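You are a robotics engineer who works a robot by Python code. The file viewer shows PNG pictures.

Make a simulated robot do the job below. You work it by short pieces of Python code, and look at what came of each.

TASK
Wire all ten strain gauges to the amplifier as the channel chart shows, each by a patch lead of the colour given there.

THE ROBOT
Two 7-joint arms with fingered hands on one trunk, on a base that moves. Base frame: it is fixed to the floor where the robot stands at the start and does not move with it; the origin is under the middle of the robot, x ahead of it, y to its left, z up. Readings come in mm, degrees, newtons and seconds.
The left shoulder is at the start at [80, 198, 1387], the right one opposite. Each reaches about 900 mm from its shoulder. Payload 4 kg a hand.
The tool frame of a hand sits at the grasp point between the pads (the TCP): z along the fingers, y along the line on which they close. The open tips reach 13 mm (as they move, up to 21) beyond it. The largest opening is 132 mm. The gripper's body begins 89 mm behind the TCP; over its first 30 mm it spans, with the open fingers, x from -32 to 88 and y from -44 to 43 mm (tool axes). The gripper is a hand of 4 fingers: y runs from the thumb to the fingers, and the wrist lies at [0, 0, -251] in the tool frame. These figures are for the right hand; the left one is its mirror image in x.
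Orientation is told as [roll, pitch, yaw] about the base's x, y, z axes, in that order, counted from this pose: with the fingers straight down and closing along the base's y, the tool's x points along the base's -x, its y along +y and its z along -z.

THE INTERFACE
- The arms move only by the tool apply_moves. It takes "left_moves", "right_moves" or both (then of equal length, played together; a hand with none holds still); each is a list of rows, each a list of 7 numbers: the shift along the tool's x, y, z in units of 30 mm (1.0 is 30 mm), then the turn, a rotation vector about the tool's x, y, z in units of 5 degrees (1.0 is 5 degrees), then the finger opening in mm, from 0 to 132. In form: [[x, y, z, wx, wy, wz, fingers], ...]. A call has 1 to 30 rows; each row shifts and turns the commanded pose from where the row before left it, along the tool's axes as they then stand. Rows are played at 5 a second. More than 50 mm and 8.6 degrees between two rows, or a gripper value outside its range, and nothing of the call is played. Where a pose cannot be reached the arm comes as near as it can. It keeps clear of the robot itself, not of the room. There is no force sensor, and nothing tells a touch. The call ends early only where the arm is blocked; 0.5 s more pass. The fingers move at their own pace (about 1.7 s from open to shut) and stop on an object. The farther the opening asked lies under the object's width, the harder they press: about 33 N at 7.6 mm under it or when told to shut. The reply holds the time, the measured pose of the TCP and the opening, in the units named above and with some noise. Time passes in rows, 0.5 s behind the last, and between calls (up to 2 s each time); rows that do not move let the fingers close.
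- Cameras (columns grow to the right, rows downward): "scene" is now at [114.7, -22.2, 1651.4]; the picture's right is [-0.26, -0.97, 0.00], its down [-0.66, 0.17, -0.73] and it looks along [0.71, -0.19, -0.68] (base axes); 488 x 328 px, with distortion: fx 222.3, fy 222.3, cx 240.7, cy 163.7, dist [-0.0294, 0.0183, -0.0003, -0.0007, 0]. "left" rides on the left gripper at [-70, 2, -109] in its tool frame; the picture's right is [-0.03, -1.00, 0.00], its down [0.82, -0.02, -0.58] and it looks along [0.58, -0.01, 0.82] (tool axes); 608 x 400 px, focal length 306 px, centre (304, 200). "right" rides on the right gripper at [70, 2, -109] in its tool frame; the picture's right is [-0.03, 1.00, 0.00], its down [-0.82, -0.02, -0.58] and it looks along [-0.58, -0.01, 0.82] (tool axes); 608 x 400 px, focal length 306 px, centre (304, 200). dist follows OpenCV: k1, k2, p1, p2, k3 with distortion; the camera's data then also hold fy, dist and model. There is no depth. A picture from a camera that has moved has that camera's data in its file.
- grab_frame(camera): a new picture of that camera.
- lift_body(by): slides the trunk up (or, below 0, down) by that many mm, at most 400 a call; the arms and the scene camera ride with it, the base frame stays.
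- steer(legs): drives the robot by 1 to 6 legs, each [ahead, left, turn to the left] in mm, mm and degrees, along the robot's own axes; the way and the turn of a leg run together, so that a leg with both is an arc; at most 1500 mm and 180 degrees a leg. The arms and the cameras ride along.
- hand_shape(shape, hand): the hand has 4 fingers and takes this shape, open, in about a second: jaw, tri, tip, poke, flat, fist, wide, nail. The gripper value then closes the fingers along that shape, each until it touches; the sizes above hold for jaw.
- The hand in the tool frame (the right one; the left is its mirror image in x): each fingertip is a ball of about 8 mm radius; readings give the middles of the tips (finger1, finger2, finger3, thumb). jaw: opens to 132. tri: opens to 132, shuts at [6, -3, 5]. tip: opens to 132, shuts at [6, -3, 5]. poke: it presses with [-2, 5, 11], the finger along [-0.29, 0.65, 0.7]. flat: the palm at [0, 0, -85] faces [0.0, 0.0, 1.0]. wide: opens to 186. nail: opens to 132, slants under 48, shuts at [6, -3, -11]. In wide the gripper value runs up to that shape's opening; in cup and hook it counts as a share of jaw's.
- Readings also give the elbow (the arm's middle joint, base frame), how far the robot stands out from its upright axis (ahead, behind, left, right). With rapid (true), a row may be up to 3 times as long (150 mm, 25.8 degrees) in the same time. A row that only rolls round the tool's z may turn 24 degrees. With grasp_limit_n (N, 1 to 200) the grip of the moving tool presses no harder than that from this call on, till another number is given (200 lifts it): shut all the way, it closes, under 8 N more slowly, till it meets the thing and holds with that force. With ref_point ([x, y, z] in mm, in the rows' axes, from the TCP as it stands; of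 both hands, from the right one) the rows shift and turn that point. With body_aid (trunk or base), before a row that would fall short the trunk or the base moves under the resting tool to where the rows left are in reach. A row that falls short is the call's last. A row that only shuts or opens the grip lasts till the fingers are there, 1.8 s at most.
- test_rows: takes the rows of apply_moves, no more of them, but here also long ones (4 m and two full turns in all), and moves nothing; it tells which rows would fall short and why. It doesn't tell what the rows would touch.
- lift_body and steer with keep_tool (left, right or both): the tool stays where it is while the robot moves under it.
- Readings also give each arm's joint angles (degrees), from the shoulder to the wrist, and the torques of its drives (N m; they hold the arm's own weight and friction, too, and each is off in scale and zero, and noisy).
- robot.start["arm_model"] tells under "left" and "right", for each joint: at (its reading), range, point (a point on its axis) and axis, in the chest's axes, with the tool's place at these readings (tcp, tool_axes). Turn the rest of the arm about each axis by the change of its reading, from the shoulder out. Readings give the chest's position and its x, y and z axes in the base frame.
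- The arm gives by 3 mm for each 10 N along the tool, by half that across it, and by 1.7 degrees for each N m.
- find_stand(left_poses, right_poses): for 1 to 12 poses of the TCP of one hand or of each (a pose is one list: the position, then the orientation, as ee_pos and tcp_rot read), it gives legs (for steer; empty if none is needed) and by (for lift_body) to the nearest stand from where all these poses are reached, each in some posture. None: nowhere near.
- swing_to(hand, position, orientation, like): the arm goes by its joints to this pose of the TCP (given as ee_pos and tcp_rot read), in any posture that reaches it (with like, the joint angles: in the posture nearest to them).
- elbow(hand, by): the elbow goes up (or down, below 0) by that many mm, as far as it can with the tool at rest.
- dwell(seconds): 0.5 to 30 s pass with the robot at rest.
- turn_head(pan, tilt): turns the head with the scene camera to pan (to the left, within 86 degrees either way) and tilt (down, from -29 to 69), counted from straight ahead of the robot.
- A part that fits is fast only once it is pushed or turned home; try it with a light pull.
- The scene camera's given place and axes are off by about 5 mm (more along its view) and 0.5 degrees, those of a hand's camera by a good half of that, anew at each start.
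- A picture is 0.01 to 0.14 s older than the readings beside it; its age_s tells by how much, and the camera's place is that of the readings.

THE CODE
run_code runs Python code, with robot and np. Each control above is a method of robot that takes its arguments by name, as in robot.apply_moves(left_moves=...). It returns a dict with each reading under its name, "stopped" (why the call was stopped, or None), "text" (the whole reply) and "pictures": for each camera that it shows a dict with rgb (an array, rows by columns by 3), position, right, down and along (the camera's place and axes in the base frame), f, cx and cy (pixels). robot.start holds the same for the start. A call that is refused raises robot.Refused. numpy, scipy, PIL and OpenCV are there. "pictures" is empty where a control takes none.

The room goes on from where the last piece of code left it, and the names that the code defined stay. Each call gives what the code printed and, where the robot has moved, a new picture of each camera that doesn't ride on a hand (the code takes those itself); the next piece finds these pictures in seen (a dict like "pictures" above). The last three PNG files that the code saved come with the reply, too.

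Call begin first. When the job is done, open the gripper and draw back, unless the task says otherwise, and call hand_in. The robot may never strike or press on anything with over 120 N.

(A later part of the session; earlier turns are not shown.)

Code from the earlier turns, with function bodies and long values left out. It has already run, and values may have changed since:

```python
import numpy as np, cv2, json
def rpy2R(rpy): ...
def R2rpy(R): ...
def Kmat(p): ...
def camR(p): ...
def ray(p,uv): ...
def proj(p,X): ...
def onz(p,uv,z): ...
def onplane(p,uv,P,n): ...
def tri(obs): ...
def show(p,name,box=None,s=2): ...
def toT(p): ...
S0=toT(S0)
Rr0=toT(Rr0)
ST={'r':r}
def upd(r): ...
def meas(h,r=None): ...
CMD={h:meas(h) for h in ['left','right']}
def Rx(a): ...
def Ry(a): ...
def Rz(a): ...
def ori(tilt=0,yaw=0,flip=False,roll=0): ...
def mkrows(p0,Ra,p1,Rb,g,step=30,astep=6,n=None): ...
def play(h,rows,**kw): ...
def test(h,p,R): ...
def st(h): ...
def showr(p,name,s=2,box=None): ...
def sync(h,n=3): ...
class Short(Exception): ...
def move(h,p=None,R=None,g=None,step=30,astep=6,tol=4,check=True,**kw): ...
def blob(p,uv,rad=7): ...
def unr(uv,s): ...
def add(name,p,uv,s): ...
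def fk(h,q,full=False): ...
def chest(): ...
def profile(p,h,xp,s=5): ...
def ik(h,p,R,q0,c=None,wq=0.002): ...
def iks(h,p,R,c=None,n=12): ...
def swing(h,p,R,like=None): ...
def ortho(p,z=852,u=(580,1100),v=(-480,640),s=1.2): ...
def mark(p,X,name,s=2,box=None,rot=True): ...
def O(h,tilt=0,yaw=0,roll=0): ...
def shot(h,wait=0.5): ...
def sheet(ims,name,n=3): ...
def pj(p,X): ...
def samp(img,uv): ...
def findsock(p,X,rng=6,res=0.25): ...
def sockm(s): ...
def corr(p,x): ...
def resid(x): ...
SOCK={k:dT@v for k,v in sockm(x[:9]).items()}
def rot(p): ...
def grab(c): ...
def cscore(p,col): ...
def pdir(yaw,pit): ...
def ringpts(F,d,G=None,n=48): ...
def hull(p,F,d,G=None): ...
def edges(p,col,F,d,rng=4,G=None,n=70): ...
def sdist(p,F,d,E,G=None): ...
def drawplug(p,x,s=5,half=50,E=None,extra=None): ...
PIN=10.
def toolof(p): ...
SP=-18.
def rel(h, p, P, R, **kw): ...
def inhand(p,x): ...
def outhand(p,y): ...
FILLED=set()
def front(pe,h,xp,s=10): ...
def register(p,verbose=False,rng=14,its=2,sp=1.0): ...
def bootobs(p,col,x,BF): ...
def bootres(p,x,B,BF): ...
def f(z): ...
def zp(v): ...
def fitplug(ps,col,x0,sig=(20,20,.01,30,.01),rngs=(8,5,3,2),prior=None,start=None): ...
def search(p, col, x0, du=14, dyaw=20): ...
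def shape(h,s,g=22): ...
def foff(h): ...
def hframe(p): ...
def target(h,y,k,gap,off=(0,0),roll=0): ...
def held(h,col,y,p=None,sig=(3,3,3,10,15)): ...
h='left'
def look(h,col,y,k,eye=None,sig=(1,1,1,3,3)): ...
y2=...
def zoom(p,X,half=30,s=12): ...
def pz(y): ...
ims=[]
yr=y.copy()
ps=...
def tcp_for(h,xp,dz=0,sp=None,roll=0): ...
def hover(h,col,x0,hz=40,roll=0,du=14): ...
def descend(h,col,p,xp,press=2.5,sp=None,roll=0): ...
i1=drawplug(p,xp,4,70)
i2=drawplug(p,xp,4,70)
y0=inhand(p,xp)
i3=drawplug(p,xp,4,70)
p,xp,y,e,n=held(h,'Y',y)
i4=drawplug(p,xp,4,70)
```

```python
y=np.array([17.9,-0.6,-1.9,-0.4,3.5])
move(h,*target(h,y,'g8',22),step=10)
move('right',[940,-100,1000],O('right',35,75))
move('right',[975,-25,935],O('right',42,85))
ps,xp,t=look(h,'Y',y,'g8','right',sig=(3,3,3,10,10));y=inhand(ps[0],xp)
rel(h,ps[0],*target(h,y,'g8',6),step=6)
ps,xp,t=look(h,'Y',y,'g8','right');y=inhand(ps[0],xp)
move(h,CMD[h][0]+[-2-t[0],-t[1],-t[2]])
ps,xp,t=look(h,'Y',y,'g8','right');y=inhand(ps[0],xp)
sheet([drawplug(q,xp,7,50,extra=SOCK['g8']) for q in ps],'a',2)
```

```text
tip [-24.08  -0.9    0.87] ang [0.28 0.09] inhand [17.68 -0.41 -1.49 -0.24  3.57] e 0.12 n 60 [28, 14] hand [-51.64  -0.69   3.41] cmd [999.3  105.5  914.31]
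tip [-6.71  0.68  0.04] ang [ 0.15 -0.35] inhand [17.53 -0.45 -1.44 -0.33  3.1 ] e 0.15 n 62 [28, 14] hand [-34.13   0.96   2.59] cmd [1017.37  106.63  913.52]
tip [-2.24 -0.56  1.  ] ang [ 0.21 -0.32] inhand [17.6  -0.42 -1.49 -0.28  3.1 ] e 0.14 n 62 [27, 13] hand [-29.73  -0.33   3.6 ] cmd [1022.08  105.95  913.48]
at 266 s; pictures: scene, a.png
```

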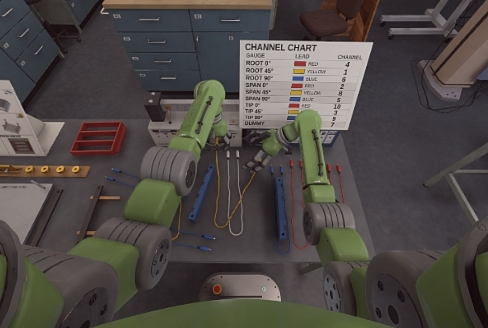

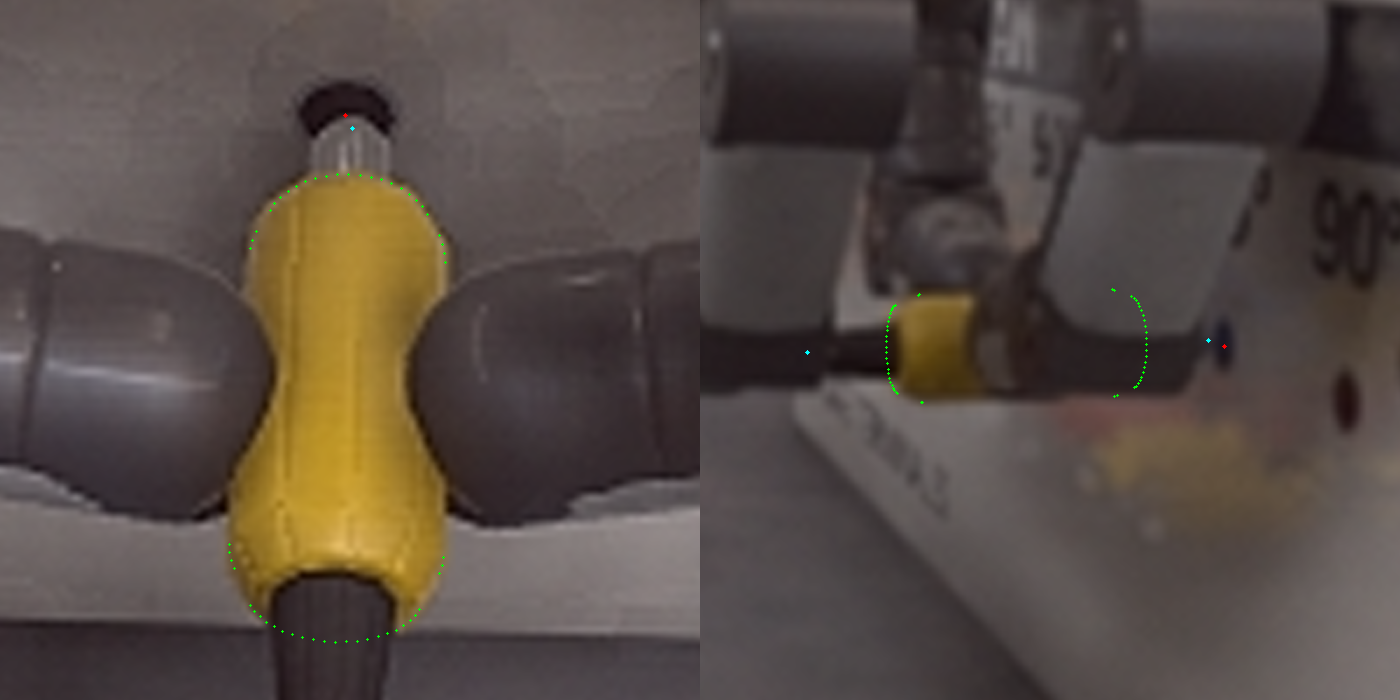

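```python
move(h,CMD[h][0]+[0.5,-t[1]*.6,-t[2]*.6])
ps,xp,t=look(h,'Y',y,'g8','right');y=inhand(ps[0],xp)
ims=[];yr=y.copy()
for i in range(8):
    move(h,CMD[h][0]+[1,-t[1]*.3*(t[0]<0),-t[2]*.3*(t[0]<0)],tol=8)
    ps,xp,t=look(h,'Y',y,'g8','right');y=inhand(ps[0],xp);print(round(pz(y),2),np.array(ST['r'][h+'_fingertips'])[:,1:].ravel(),ST['r']['left_joint torques'])
    ims.append(np.vstack([drawplug(q,xp,4,45,extra=SOCK['g8']) for q in ps]))
    if pz(yr)-pz(y)>1.5 or abs(yr[0]-y[0])>1.5 or abs(yr[4]-y[4])>5 or np.allclose(xp,outhand(ps[0],y),atol=0) : break
sheet(ims,'a',4)
```

```text
tip [-1.03 -0.25 -0.01] ang [ 0.11 -0.4 ] inhand [17.65 -0.46 -1.54 -0.39  3.05] e 0.15 n 61 [26, 12] hand [-28.56   0.04   2.65] cmd [1022.58  106.29  912.88]
tip [-0.19  0.37 -0.09] ang [ 0.14 -0.42] inhand [17.67 -0.44 -1.58 -0.36  3.02] e 0.15 n 62 [26, 12] hand [-27.73   0.63   2.63] cmd [1023.58  106.36  912.88]
-2.51 [  5.8 -10.2  12.3 -11.4 -11.7 -11.1  -7.   -9.1] [-1.05, 17.24, 13.93, 5.53, 0.14, 0.07, -0.13]
at 268 s; pictures: scene, a.png
```

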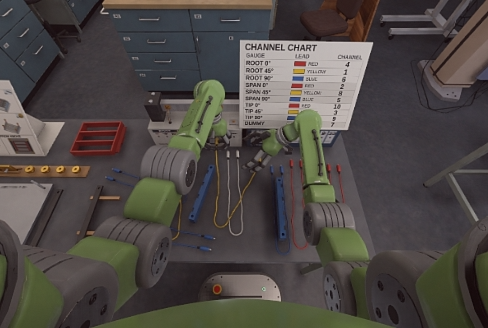

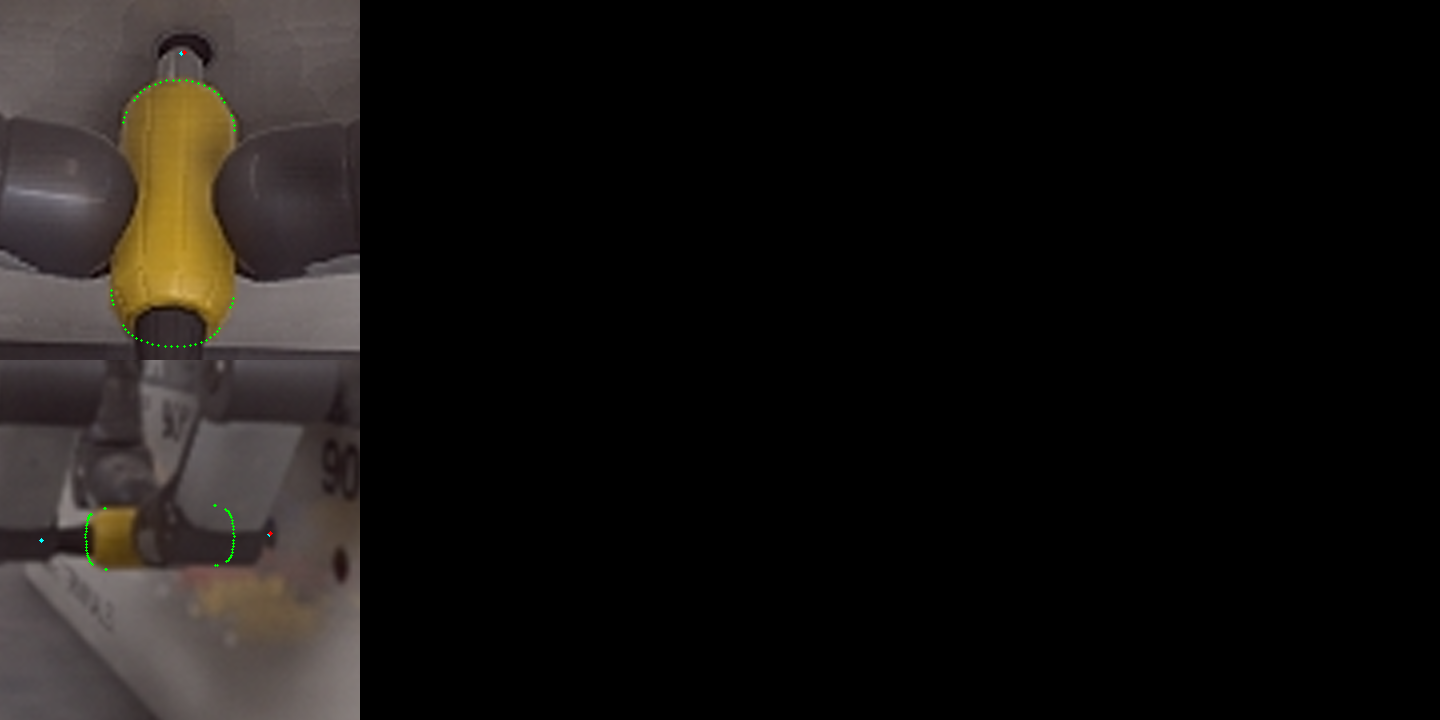

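```python
def look(h,col,y,k,eye=None,sig=(1,1,1,3,3)):
    p=register(shot(h));ps=[p]
    if eye: ps.append(register(shot(eye,0)))
    xp,e,n,Es=fitplug(ps,col,outhand(p,y),sig=sig,rngs=(4,3,2))
    t=xp[:3]+PIN*pdir(*xp[3:])-SOCK[k]
    print('tip',t,'ang',xp[3:].round(1),'inh',inhand(p,xp).round(1),'e %.2f n %d'%(e,n),[q['nreg'] for q in ps],'hand',(hframe(p)[0]-SOCK[k]).round(1),'cmd',CMD[h][0].round(1))
    if n<20: raise Short('plug not seen')
    return ps,xp,t
ims=[]
try:
  for i in range(8):
    move(h,CMD[h][0]+[1,0,0],tol=8)
    ps,xp,t=look(h,'Y',y,'g8','right');y=inhand(ps[0],xp);print(round(pz(y),2),np.array(ST['r'][h+'_fingertips'])[:,1:].ravel(),ST['r']['left_joint torques'])
    ims.append(np.vstack([drawplug(q,xp,4,45,extra=SOCK['g8']) for q in ps]))
    if pz(yr)-pz(y)>1.5 or abs(yr[0]-y[0])>1.5 or abs(yr[4]-y[4])>5: break
finally:
  sheet(ims,'a',4)
```

```text
tip [ 0.31 -0.18  0.41] ang [-0.1 -0.5] inh [17.5 -0.6 -1.  -0.6  2.8] e 0.13 n 60 [25, 12] hand [-27.1   0.3   2.6] cmd [1024.6  106.4  912.9]
-1.89 [  5.8 -10.2  12.3 -11.4 -11.3 -11.2  -7.   -9.1] [-0.79, 17.91, 13.7, 5.85, 0.3, 0.19, -0.25]
tip [ 1.59 -0.24  0.28] ang [-0.4 -0.5] inh [17.6 -0.5 -1.1 -0.5  2.9] e 0.13 n 62 [26, 12] hand [-25.9   0.3   2.5] cmd [1025.6  106.4  912.9]
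-2.0 [  5.8 -10.2  12.3 -11.4 -11.3 -11.2  -7.   -9.1] [-1.29, 18.57, 14.89, 5.83, 0.34, 0.59, -0.18]
tip [ 2.27 -0.22  0.34] ang [-0.4 -0.4] inh [17.6 -0.5 -1.  -0.5  3. ] e 0.14 n 62 [26, 12] hand [-25.2   0.3   2.5] cmd [1026.6  106.4  912.9]
-1.95 [  5.8 -10.2  12.3 -11.4 -11.3 -11.2  -7.   -9.1] [-1.4, 19.04, 14.62, 6.12, 0.33, 0.66, -0.16]
tip [ 2.63 -0.15  0.45] ang [-0.6 -0.2] inh [17.5 -0.6 -0.9 -0.6  3.3] e 0.17 n 62 [24, 12] hand [-24.8   0.6   2.4] cmd [1027.6  106.4  912.9]
-1.91 [  5.8 -10.2  12.3 -11.4 -11.3 -11.2  -7.   -9.1] [-0.37, 19.35, 15.56, 6.56, -0.07, 0.69, -0.1]
tip [ 2.77 -0.19  0.46] ang [-0.5 -0.1] inh [17.4 -0.6 -0.8 -0.6  3.4] e 0.16 n 62 [26, 12] hand [-24.6   0.5   2.3] cmd [1028.6  106.4  912.9]
-1.84 [  5.8 -10.2  12.3 -11.4 -11.3 -11.2  -7.   -9.1] [-0.75, 19.54, 15.33, 7.19, 0.14, 0.88, -0.13]
tip [ 3.53 -0.21  0.6 ] ang [-0.5  0.4] inh [17.3 -0.5 -0.6 -0.5  3.8] e 0.16 n 62 [24, 12] hand [-23.7   0.4   2.1] cmd [1029.6  106.4  912.9]
-1.7 [  5.8 -10.2  12.3 -11.4 -11.3 -11.2  -7.   -9.1] [-0.99, 20.26, 15.63, 6.77, 0.16, 1.08, -0.19]
tip [ 4.05 -0.16  0.56] ang [-0.4  0.4] inh [17.3 -0.5 -0.6 -0.4  3.9] e 0.12 n 62 [23, 12] hand [-23.2   0.4   2.1] cmd [1030.6  106.4  912.9]
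-1.8 [  5.8 -10.2  12.3 -11.4 -11.3 -11.2  -7.   -9.1] [-0.98, 20.86, 16.16, 7.12, 0.16, 1.26, -0.11]
tip [ 4.7  -0.24  0.45] ang [-0.5  1.1] inh [17.2 -0.5 -0.2 -0.6  4.8] e 0.15 n 62 [21, 11] hand [-22.5   0.4   1.6] cmd [1031.6  106.4  912.9]
-1.68 [  5.8 -10.2  12.3 -11.4 -11.3 -11.2  -7.   -9.1] [-1.08, 20.8, 16.58, 7.48, 0.03, 1.51, -0.21]
at 275 s; pictures: scene, a.png
```

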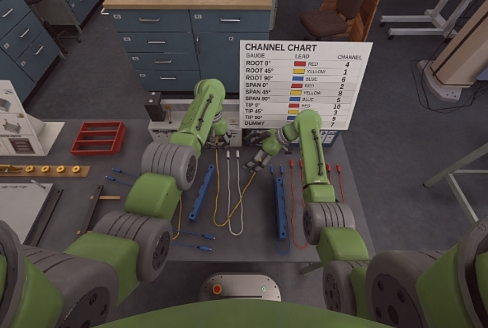

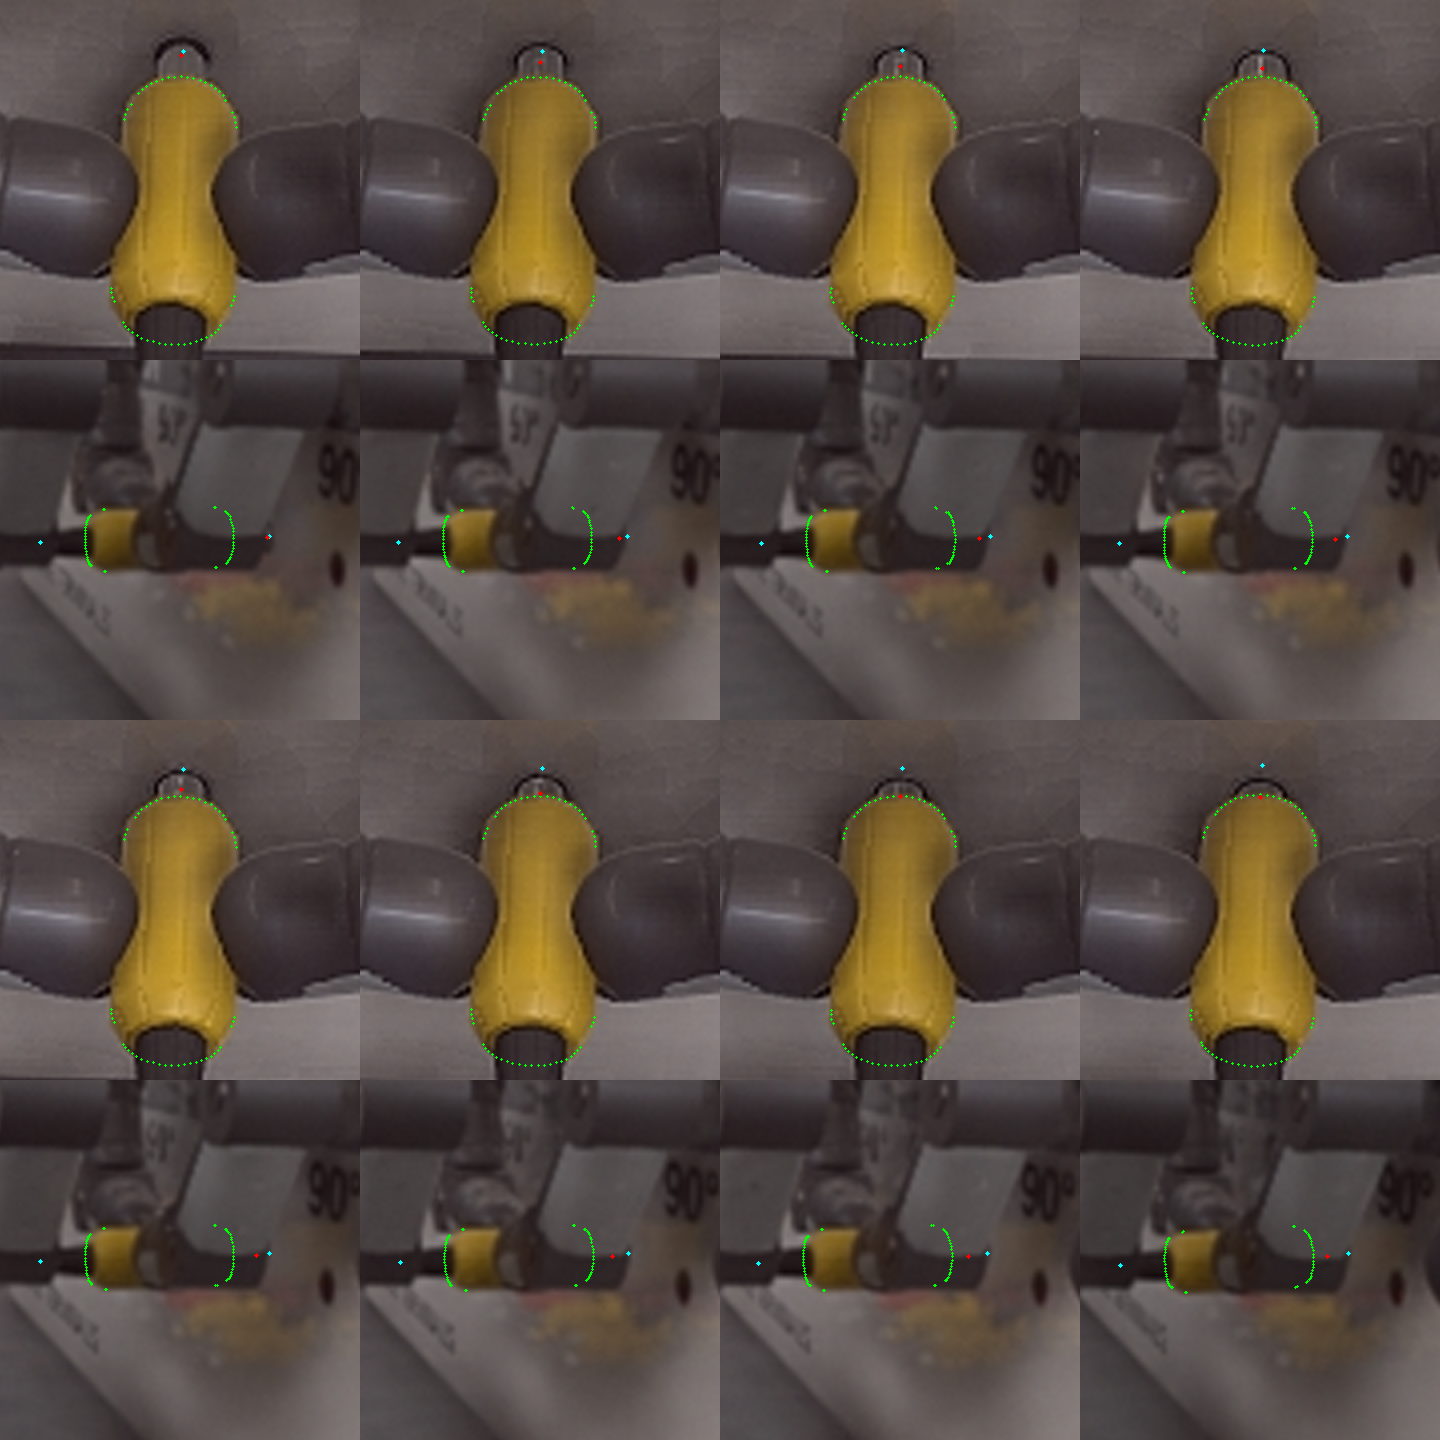

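```python
ims=[]
try:
  for i in range(8):
    hz=hframe(ps[0])[0][2]-SOCK['g8'][2]
    move(h,CMD[h][0]+[1,0,np.clip((2.5-hz)*.6,-.5,.5)],tol=9)
    ps,xp,t=look(h,'Y',y,'g8','right');y=inhand(ps[0],xp);print(round(pz(y),2),np.array(ST['r'][h+'_fingertips'])[:,1:].ravel(),ST['r']['left_joint torques'])
    ims.append(np.vstack([drawplug(q,xp,4,45,extra=SOCK['g8']) for q in ps]))
    if pz(yr)-pz(y)>1.5 or abs(yr[0]-y[0])>1.5 or abs(yr[4]-y[4])>5 or t[0]>10: break
finally:
  sheet(ims,'a',4)
```

```text
tip [ 5.15 -0.21  0.42] ang [-0.5  0.8] inh [17.3 -0.5 -0.4 -0.5  4.5] e 0.14 n 61 [19, 11] hand [-22.1   0.4   1.8] cmd [1032.6  106.4  913.4]
-1.79 [  5.8 -10.2  12.3 -11.4 -11.3 -11.2  -7.   -9.1] [-0.16, 22.48, 17.45, 8.1, 0.0, 1.69, -0.22]
tip [ 7.29 -0.19  0.62] ang [-0.3  0.1] inh [17.2 -0.4 -0.6 -0.3  3.6] e 0.17 n 61 [21, 10] hand [-19.9   0.3   2.3] cmd [1033.6  106.4  913.8]
-1.71 [  5.8 -10.2  12.3 -11.4 -11.3 -11.2  -7.   -9.1] [-0.56, 21.6, 16.34, 7.64, 0.11, 1.36, -0.14]
tip [ 7.82 -0.2   0.65] ang [-0.4 -0. ] inh [17.1 -0.4 -0.6 -0.3  3.5] e 0.18 n 61 [22, 10] hand [-19.2   0.3   2.3] cmd [1034.6  106.4  913.9]
-1.64 [  5.2 -10.2  12.3 -11.4 -11.3 -11.2  -7.   -9.1] [-0.63, 21.8, 16.56, 7.93, 0.1, 1.4, -0.18]
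tip [ 8.7  -0.19  0.62] ang [-0.4  0. ] inh [17.2 -0.3 -0.9 -0.3  3.5] e 0.14 n 60 [22, 10] hand [-18.4   0.2   2.5] cmd [1035.6  106.4  914. ]
-1.93 [  5.2 -10.2  11.3 -11.4 -11.8 -11.3  -7.   -9.1] [-0.08, 21.95, 16.88, 7.88, 0.07, 1.38, -0.14]
tip [ 9.38 -0.24  0.62] ang [-0.2 -0.2] inh [17.2 -0.1 -1.  -0.2  3.4] e 0.16 n 62 [23, 10] hand [-17.7  -0.1   2.7] cmd [1036.6  106.4  914. ]
-1.97 [  5.2 -10.2  11.3 -11.4 -11.8 -11.3  -7.   -9.1] [-0.37, 22.76, 17.02, 8.05, -0.09, 1.6, -0.14]
tip [ 9.31 -0.21  0.62] ang [-0.3 -0.3] inh [17.  -0.2 -0.8 -0.2  3.2] e 0.15 n 62 [24, 10] hand [-17.6   0.    2.5] cmd [1037.6  106.4  913.9]
-1.77 [  5.2 -10.2  11.3 -11.4 -10.3 -11.2  -7.   -9.1] [0.97, 23.88, 17.74, 9.01, -0.57, 1.95, -0.17]
tip [ 9.31 -0.22  0.65] ang [-0.3 -0.3] inh [17.  -0.2 -0.8 -0.2  3.2] e 0.14 n 61 [24, 10] hand [-17.6   0.    2.5] cmd [1038.6  106.4  913.9]
-1.75 [  5.2 -10.2  11.3 -11.4 -10.3 -11.2  -7.   -9.1] [0.54, 23.44, 17.48, 8.89, -0.48, 1.96, -0.12]
tip [ 9.3  -0.16  0.71] ang [-0.2 -0.1] inh [16.8 -0.2 -0.6 -0.2  3.4] e 0.15 n 62 [22, 10] hand [-17.4   0.1   2.4] cmd [1039.6  106.4  913.9]
-1.61 [  5.2 -10.2  11.3 -11.4 -10.3 -11.2  -7.   -9.1] [1.32, 24.11, 18.39, 9.0, -0.7, 2.32, -0.1]
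at 284 s; pictures: scene, a.png
```

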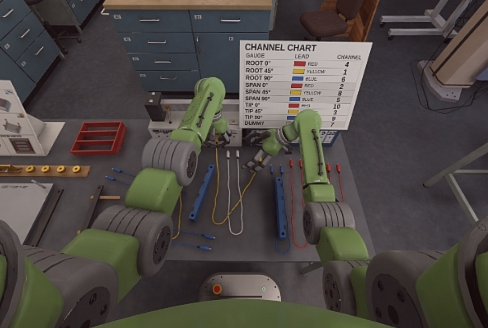

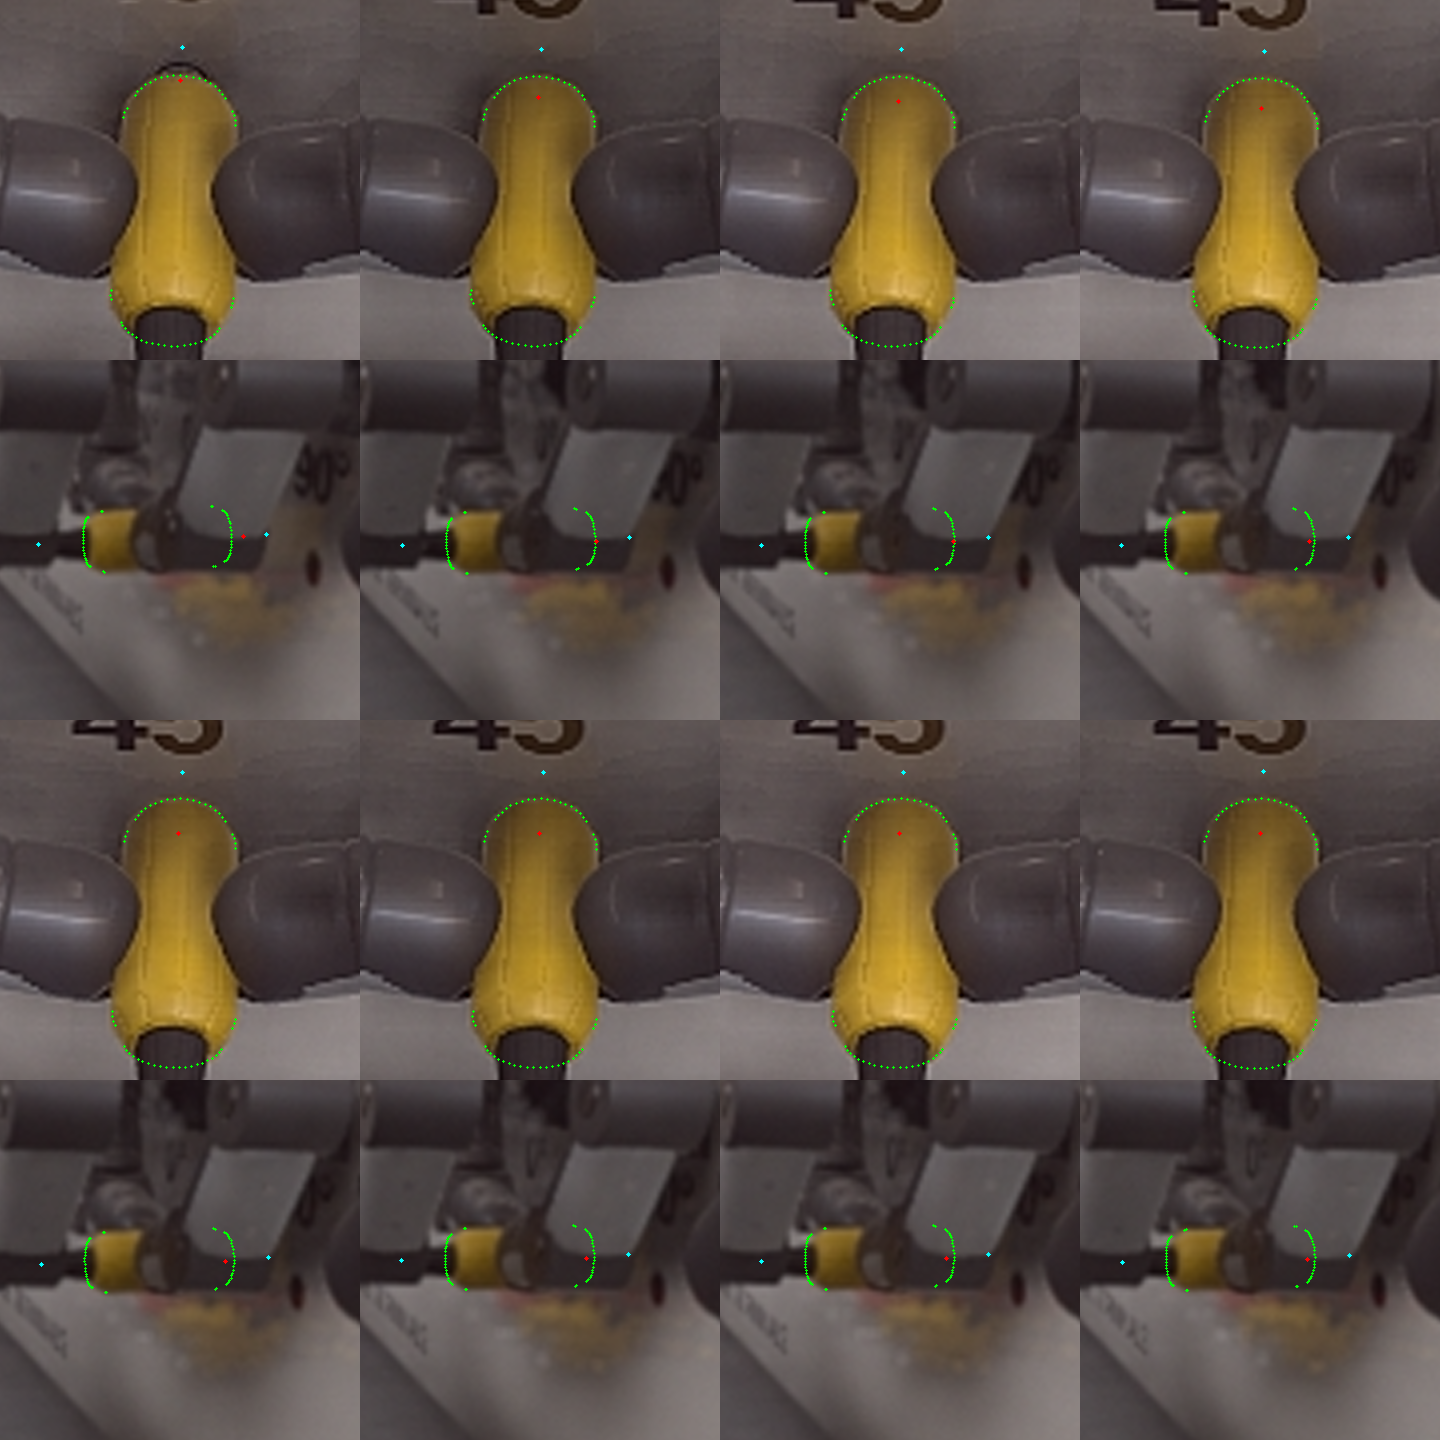

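```python
move(h,CMD[h][0]+[-6.5,0,0],tol=9,step=3)
ps,xp,t=look(h,'Y',y,'g8','right');y=inhand(ps[0],xp);print(ST['r']['left_joint torques'])
move(h,CMD[h][0]+[-1.5,0,0],tol=9)
ps,xp,t=look(h,'Y',y,'g8','right');y=inhand(ps[0],xp);print(ST['r']['left_joint torques'])
move(h,CMD[h][0]+[1.5,0,0],tol=9)
move(h,g=20,tol=9)
ps,xp,t=look(h,'Y',y,'g8','right',sig=(3,3,3,10,10))
move(h,CMD[h][0]+[-4,0,30],step=6)
FILLED.add('g8')
ps=[register(shot(h)),register(shot('right',0))]
xp,e,n,Es=fitplug(ps,'Y',xp,sig=(3,3,3,10,10),rngs=(4,3,2));print(xp[:3]-SOCK['g8'],xp[3:],e,n)
sheet([drawplug(q,xp,7,50) for q in ps],'a',2);showr(ps[1],'b',2)
```

```text
tip [ 9.19 -0.22  0.55] ang [-0.3 -1.5] inh [17.  -0.2 -1.2 -0.3  2. ] e 0.13 n 59 [22, 10] hand [-17.7  -0.    3. ] cmd [1033.1  106.4  913.9]
[-1.05, 20.03, 14.76, 5.82, 0.45, 0.06, -0.18]
tip [ 9.21 -0.24  0.41] ang [-0.5 -2.3] inh [17.2 -0.2 -1.7 -0.5  1.1] e 0.17 n 60 [23, 10] hand [-17.9   0.1   3.5] cmd [1031.6  106.4  913.9]
[-1.61, 17.57, 14.26, 4.88, 0.52, -0.37, -0.15]
tip [ 9.07 -0.26  0.25] ang [-0.6 -2.4] inh [17.4 -0.2 -1.6 -0.7  1.3] e 0.14 n 83 [13, 10] hand [-18.2   0.    3.3] cmd [1033.1  106.4  913.9]
[-0.89 -0.1   0.86] [-0.5  -1.78] 0.19911576316495477 121
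at 290 s; pictures: scene, a.png, b.png
```

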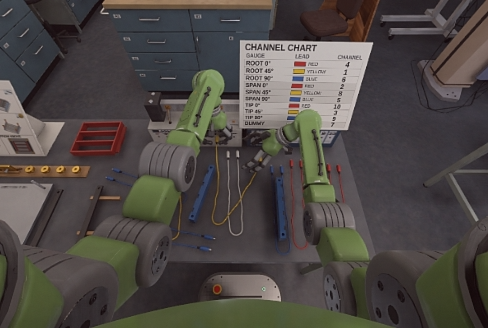

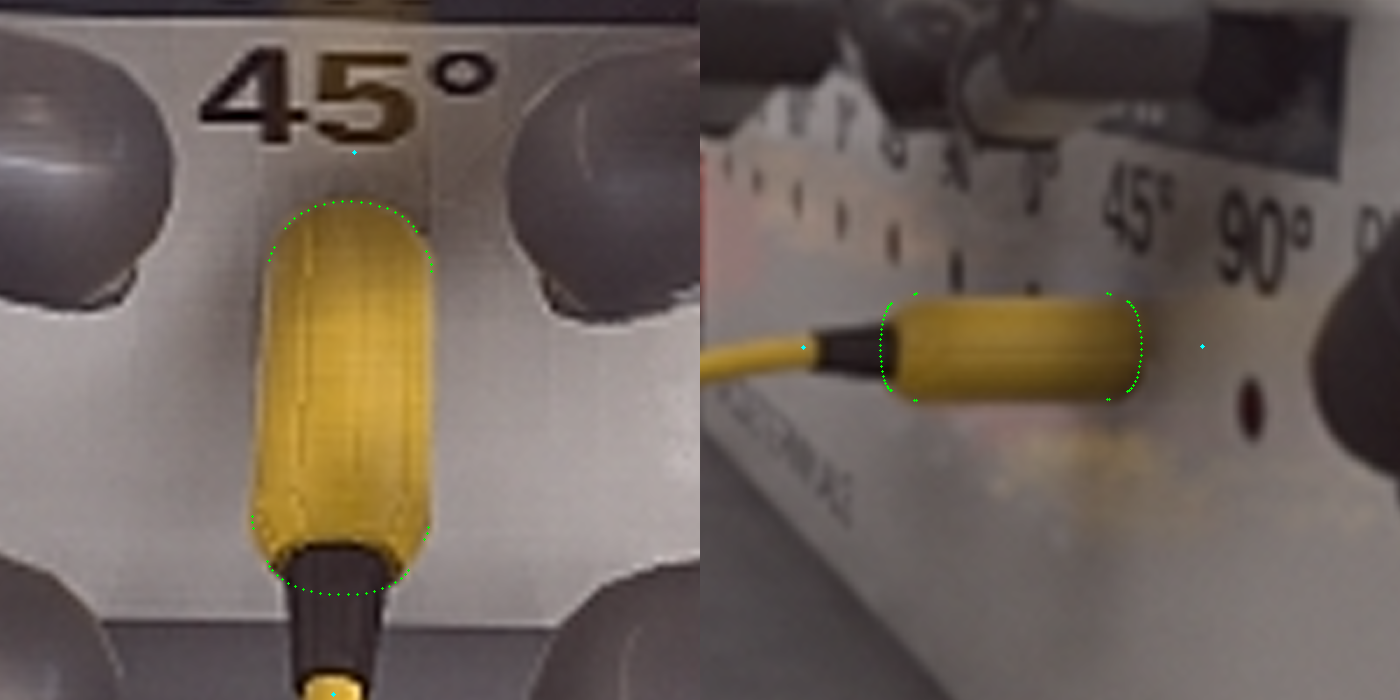

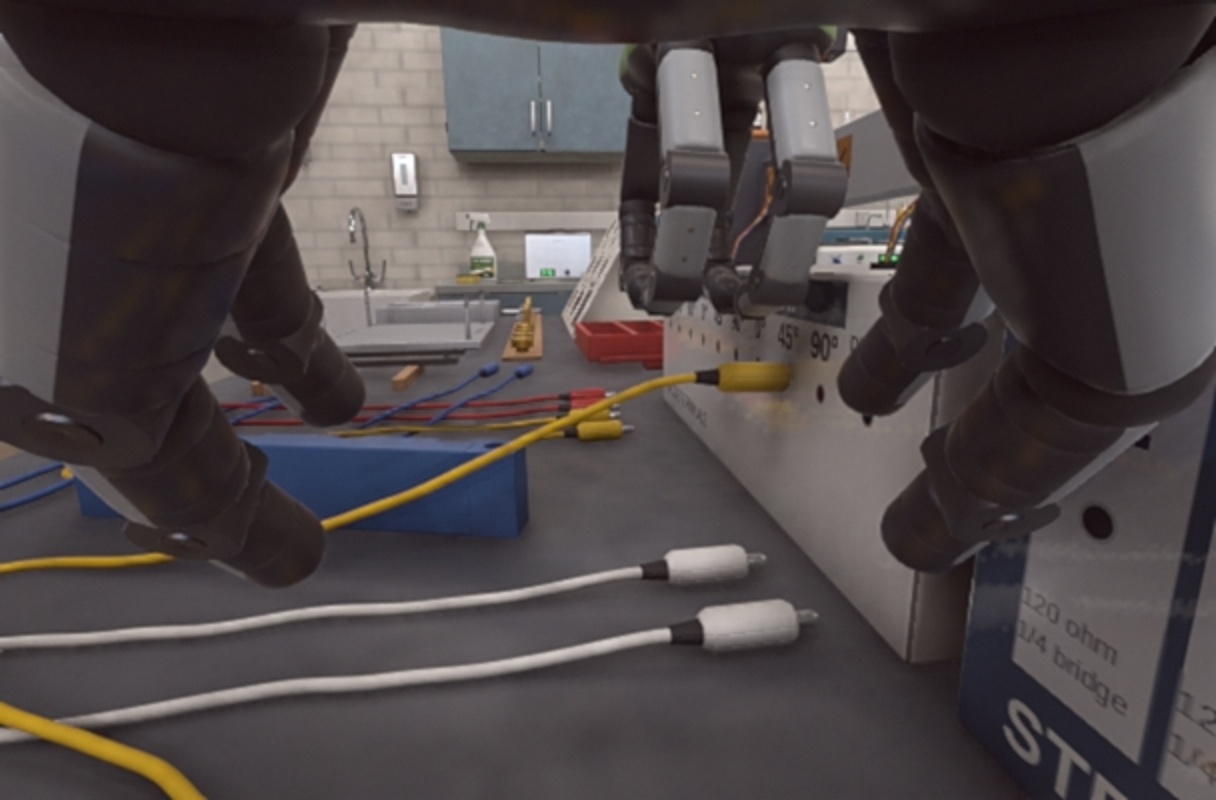

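```python
move('left',[960,200,1020],O('left',5));move('left',[880,400,1050],O('left',15))
move('right',[930,-150,1010],O('right',30,60));move('right',[880,-330,1050],O('right',15,0))
S0n=rot(S0)
print('left leg foot',onz(S0n,np.array([190,842])/3,0),'brace',onz(S0n,np.array([205,675])/3,200),'right foot',onz(rot(Rr0),np.array([607,150])/3,0))
qr=np.array(ST['r']['right_joint angles']);ql=np.array(ST['r']['left_joint angles'])
for c in ([490,90,1386],[490,90,1330]):
  for h,q0,P,ro in [('right',qr,(1040,241,914),-13),('right',qr,(1040,-352,914),13),('right',qr,(940,-410,848),10),('right',qr,(900,-100,1150),0),('right',qr,(950,0,1100),0),('left',ql,(1040,343,914),-13),('left',ql,(1040,-47,914),0),('left',ql,(950,400,848),0)]:
    q,e,m=ik(h,np.array(P,float),O(h,0,0,ro),q0,np.array(c,float));print(c[2],h,P,q.round(),round(e,1),round(m))
```

```text
left leg foot [ 665.55 1267.44    0.  ] brace [ 983.67 1317.21  200.  ] right foot [ 645.88 -399.82    0.  ]
1386 right (1040, 241, 914) [ -41.   70.  -12.   19.   21. -100.  -17.] 8.5 14
1386 right (1040, -352, 914) [  33.   33.   26.   32.   53. -121.  -80.] 0.0 30
1386 right (940, -410, 848) [  43.   18.   33.   35.   45. -114.  -95.] 0.0 33
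1386 right (900, -100, 1150) [  -1.  -48.   95.   86.   74. -164.  -14.] 51.6 0
1386 right (950, 0, 1100) [ -16.  -22.   95.   49.   74. -164.    0.] 13.3 0
1386 left (1040, 343, 914) [  13.    4.   58.   32.   54. -120.  -61.] 0.0 30
1386 left (1040, -47, 914) [ -35.   43.   12.   36.   36. -111.  -19.] 0.0 34
1386 left (950, 400, 848) [  16.  -19.   65.   44.   35. -109.  -71.] 0.0 30
1330 right (1040, 241, 914) [ -41.   67.   -5.   24.   29. -115.  -11.] 0.0 21
1330 right (1040, -352, 914) [  33.   29.   40.   27.   58. -130.  -73.] 0.0 25
1330 right (940, -410, 848) [  43.   13.   49.   31.   50. -123.  -90.] 0.0 29
1330 right (900, -100, 1150) [  -1.  -50.   95.   96.   74. -164.  -14.] 78.6 0
1330 right (950, 0, 1100) [ -16.  -24.   95.   59.   74. -164.    0.] 44.0 0
1330 left (1040, 343, 914) [  13.    3.   68.   30.   59. -129.  -54.] 0.0 27
1330 left (1040, -47, 914) [ -35.   38.   28.   32.   41. -121.  -13.] 0.0 30
1330 left (950, 400, 848) [  16.  -21.   70.   49.   42. -122.  -64.] 0.0 25
at 299 s; pictures: scene
```

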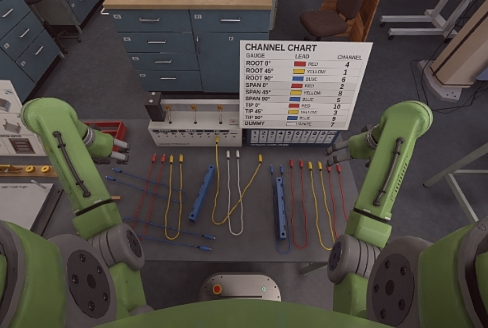

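```python
upd(robot.steer(legs=[[60,65,-0.5]]));print(chest()[0],ST['r']['robot x, y, heading'])
sync('left',1);sync('right',1)
shape('right','nail',22)
move('right',[900,-300,1000],O('right',0))
move('right',g=100)
p=register(shot('right'),True,rng=24,sp=3);show(ortho(p,858,(820,1070),(-460,-60),3),'a',s=1)
move('right',[900,-130,1000],O('right',0))
p2=register(shot('right'),True,rng=24,sp=3);show(ortho(p2,858,(820,1070),(-330,70),3),'b',s=1);show(ortho(p2,890,(820,1070),(-330,70),3),'c',s=1)
```

```text
[ 471.93   74.84 1383.5 ] [467.7, -60.5, -16.1]
reg 70 [-0.57 -0.24 -0.67  0.2   0.03  0.15] 0.06640309150563439
reg 97 [-0.94  0.15  0.58  0.06 -0.06 -0.01] 0.06805705942088025
at 310 s; pictures: scene, a.png, b.png, c.png
```

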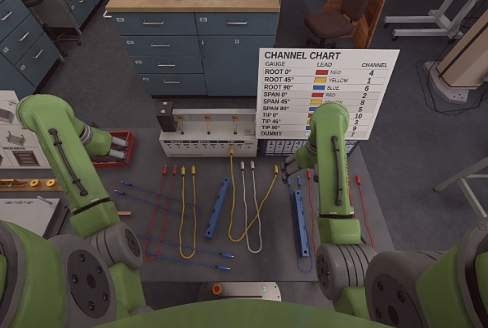

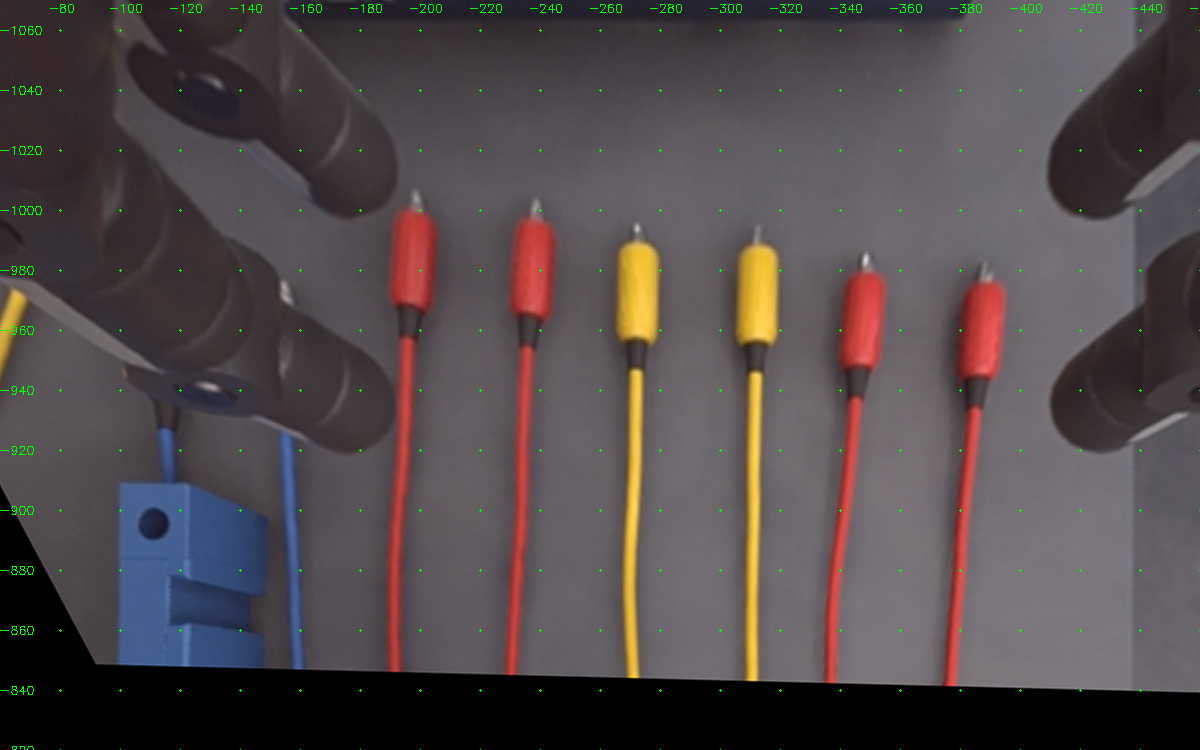

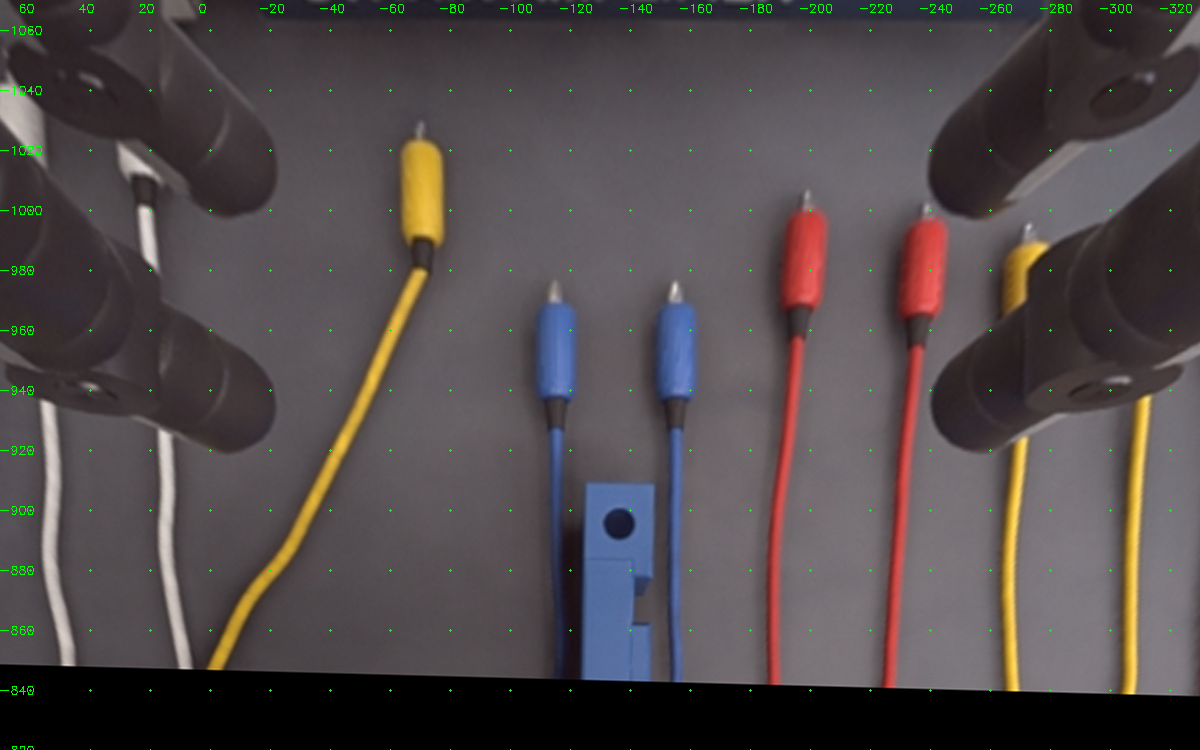

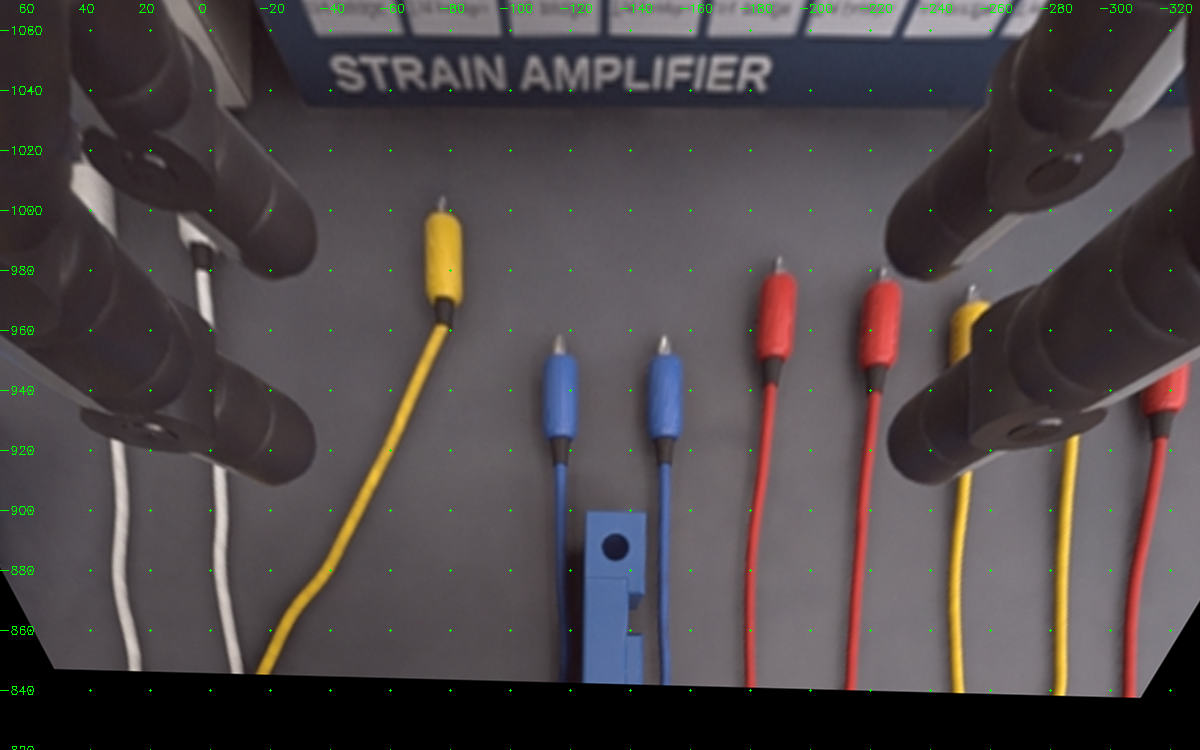

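```python
def handpic(p):
    o,H=hframe(p);q=dict(p);q['position']=H.T@(p['position']-o)
    for k in ('right','down','along'): q[k]=H.T@p[k]
    return q
def held(h,col,y,p=None,sig=(.12,2,3,6,8),quiet=False):
    p=p or register(shot(h))
    y2,e,n,Es=fitplug([handpic(p)],col,y,sig=sig,rngs=(5,3,2))
    if not quiet: print('held',y2,round(e,2),n)
    if n<22 or e>.45: 
        showr(p,'err',2);raise Short('plug not seen in hand')
    return p,outhand(p,y2),y2,e,n
HELD={}
def pick(h,col,x0,roll=0,sp=-18,press=2,du=14,lift=(0,0,25),g=22,hz=40):
    move(h,g=g)
    p,xp,e,n=hover(h,col,x0,hz=hz,roll=roll,du=du);ims=[drawplug(p,xp,3,70)]
    try:
        if e>.35 or n<35: raise Short('bad fit at hover')
        p,xp=descend(h,col,p,xp,press,sp,roll);ims.append(drawplug(p,xp,3,70))
        y0=inhand(p,xp)
        move(h,g=0,grasp_limit_n=200,tol=8)
        move(h,CMD[h][0]+[0,0,8],step=4,tol=8)
        move(h,CMD[h][0]+lift,step=8)
        y0[2]=-2;y0[4]=2;y0[1]=0
        p,xp,y,e,n=held(h,col,y0);ims.append(drawplug(p,xp,3,70))
        HELD[h]=(col,y)
    finally: sheet(ims,'pick',3)
    return y
h='right'
move(h,[930,-388,960],O(h,0),g=22)
y=pick(h,'R',[973,-388,-5],roll=10);print(ST['r']['right_fingertips'])
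```

```text
hover [ 972.81 -388.03  857.73   -4.78    0.  ] 0.08 60 9
low [ 973.05 -388.25  857.73   -4.96    0.  ] 0.08 60 6
down [ 973.62 -389.48  857.73   -4.9     0.  ] 0.17 59 0 inhand [18.46 -0.11 -3.68 -0.02 -0.04]
held [18.46  0.   -2.   -0.02  2.  ] 9.0 0
Traceback (most recent call last):
  File "code52", line 31, in <module>
    y=pick(h,'R',[973,-388,-5],roll=10);print(ST['r']['right_fingertips'])
  File "code52", line 25, in pick
    p,xp,y,e,n=held(h,col,y0);ims.append(drawplug(p,xp,3,70))
               ~~~~^^^^^^^^^^
  File "code52", line 11, in held
    showr(p,'err',2);raise Short('plug not seen in hand')
                     ^^^^^^^^^^^^^^^^^^^^^^^^^^^^^^^^^^^^
Short: plug not seen in hand
at 323 s; pictures: scene, err.png, pick.png
```

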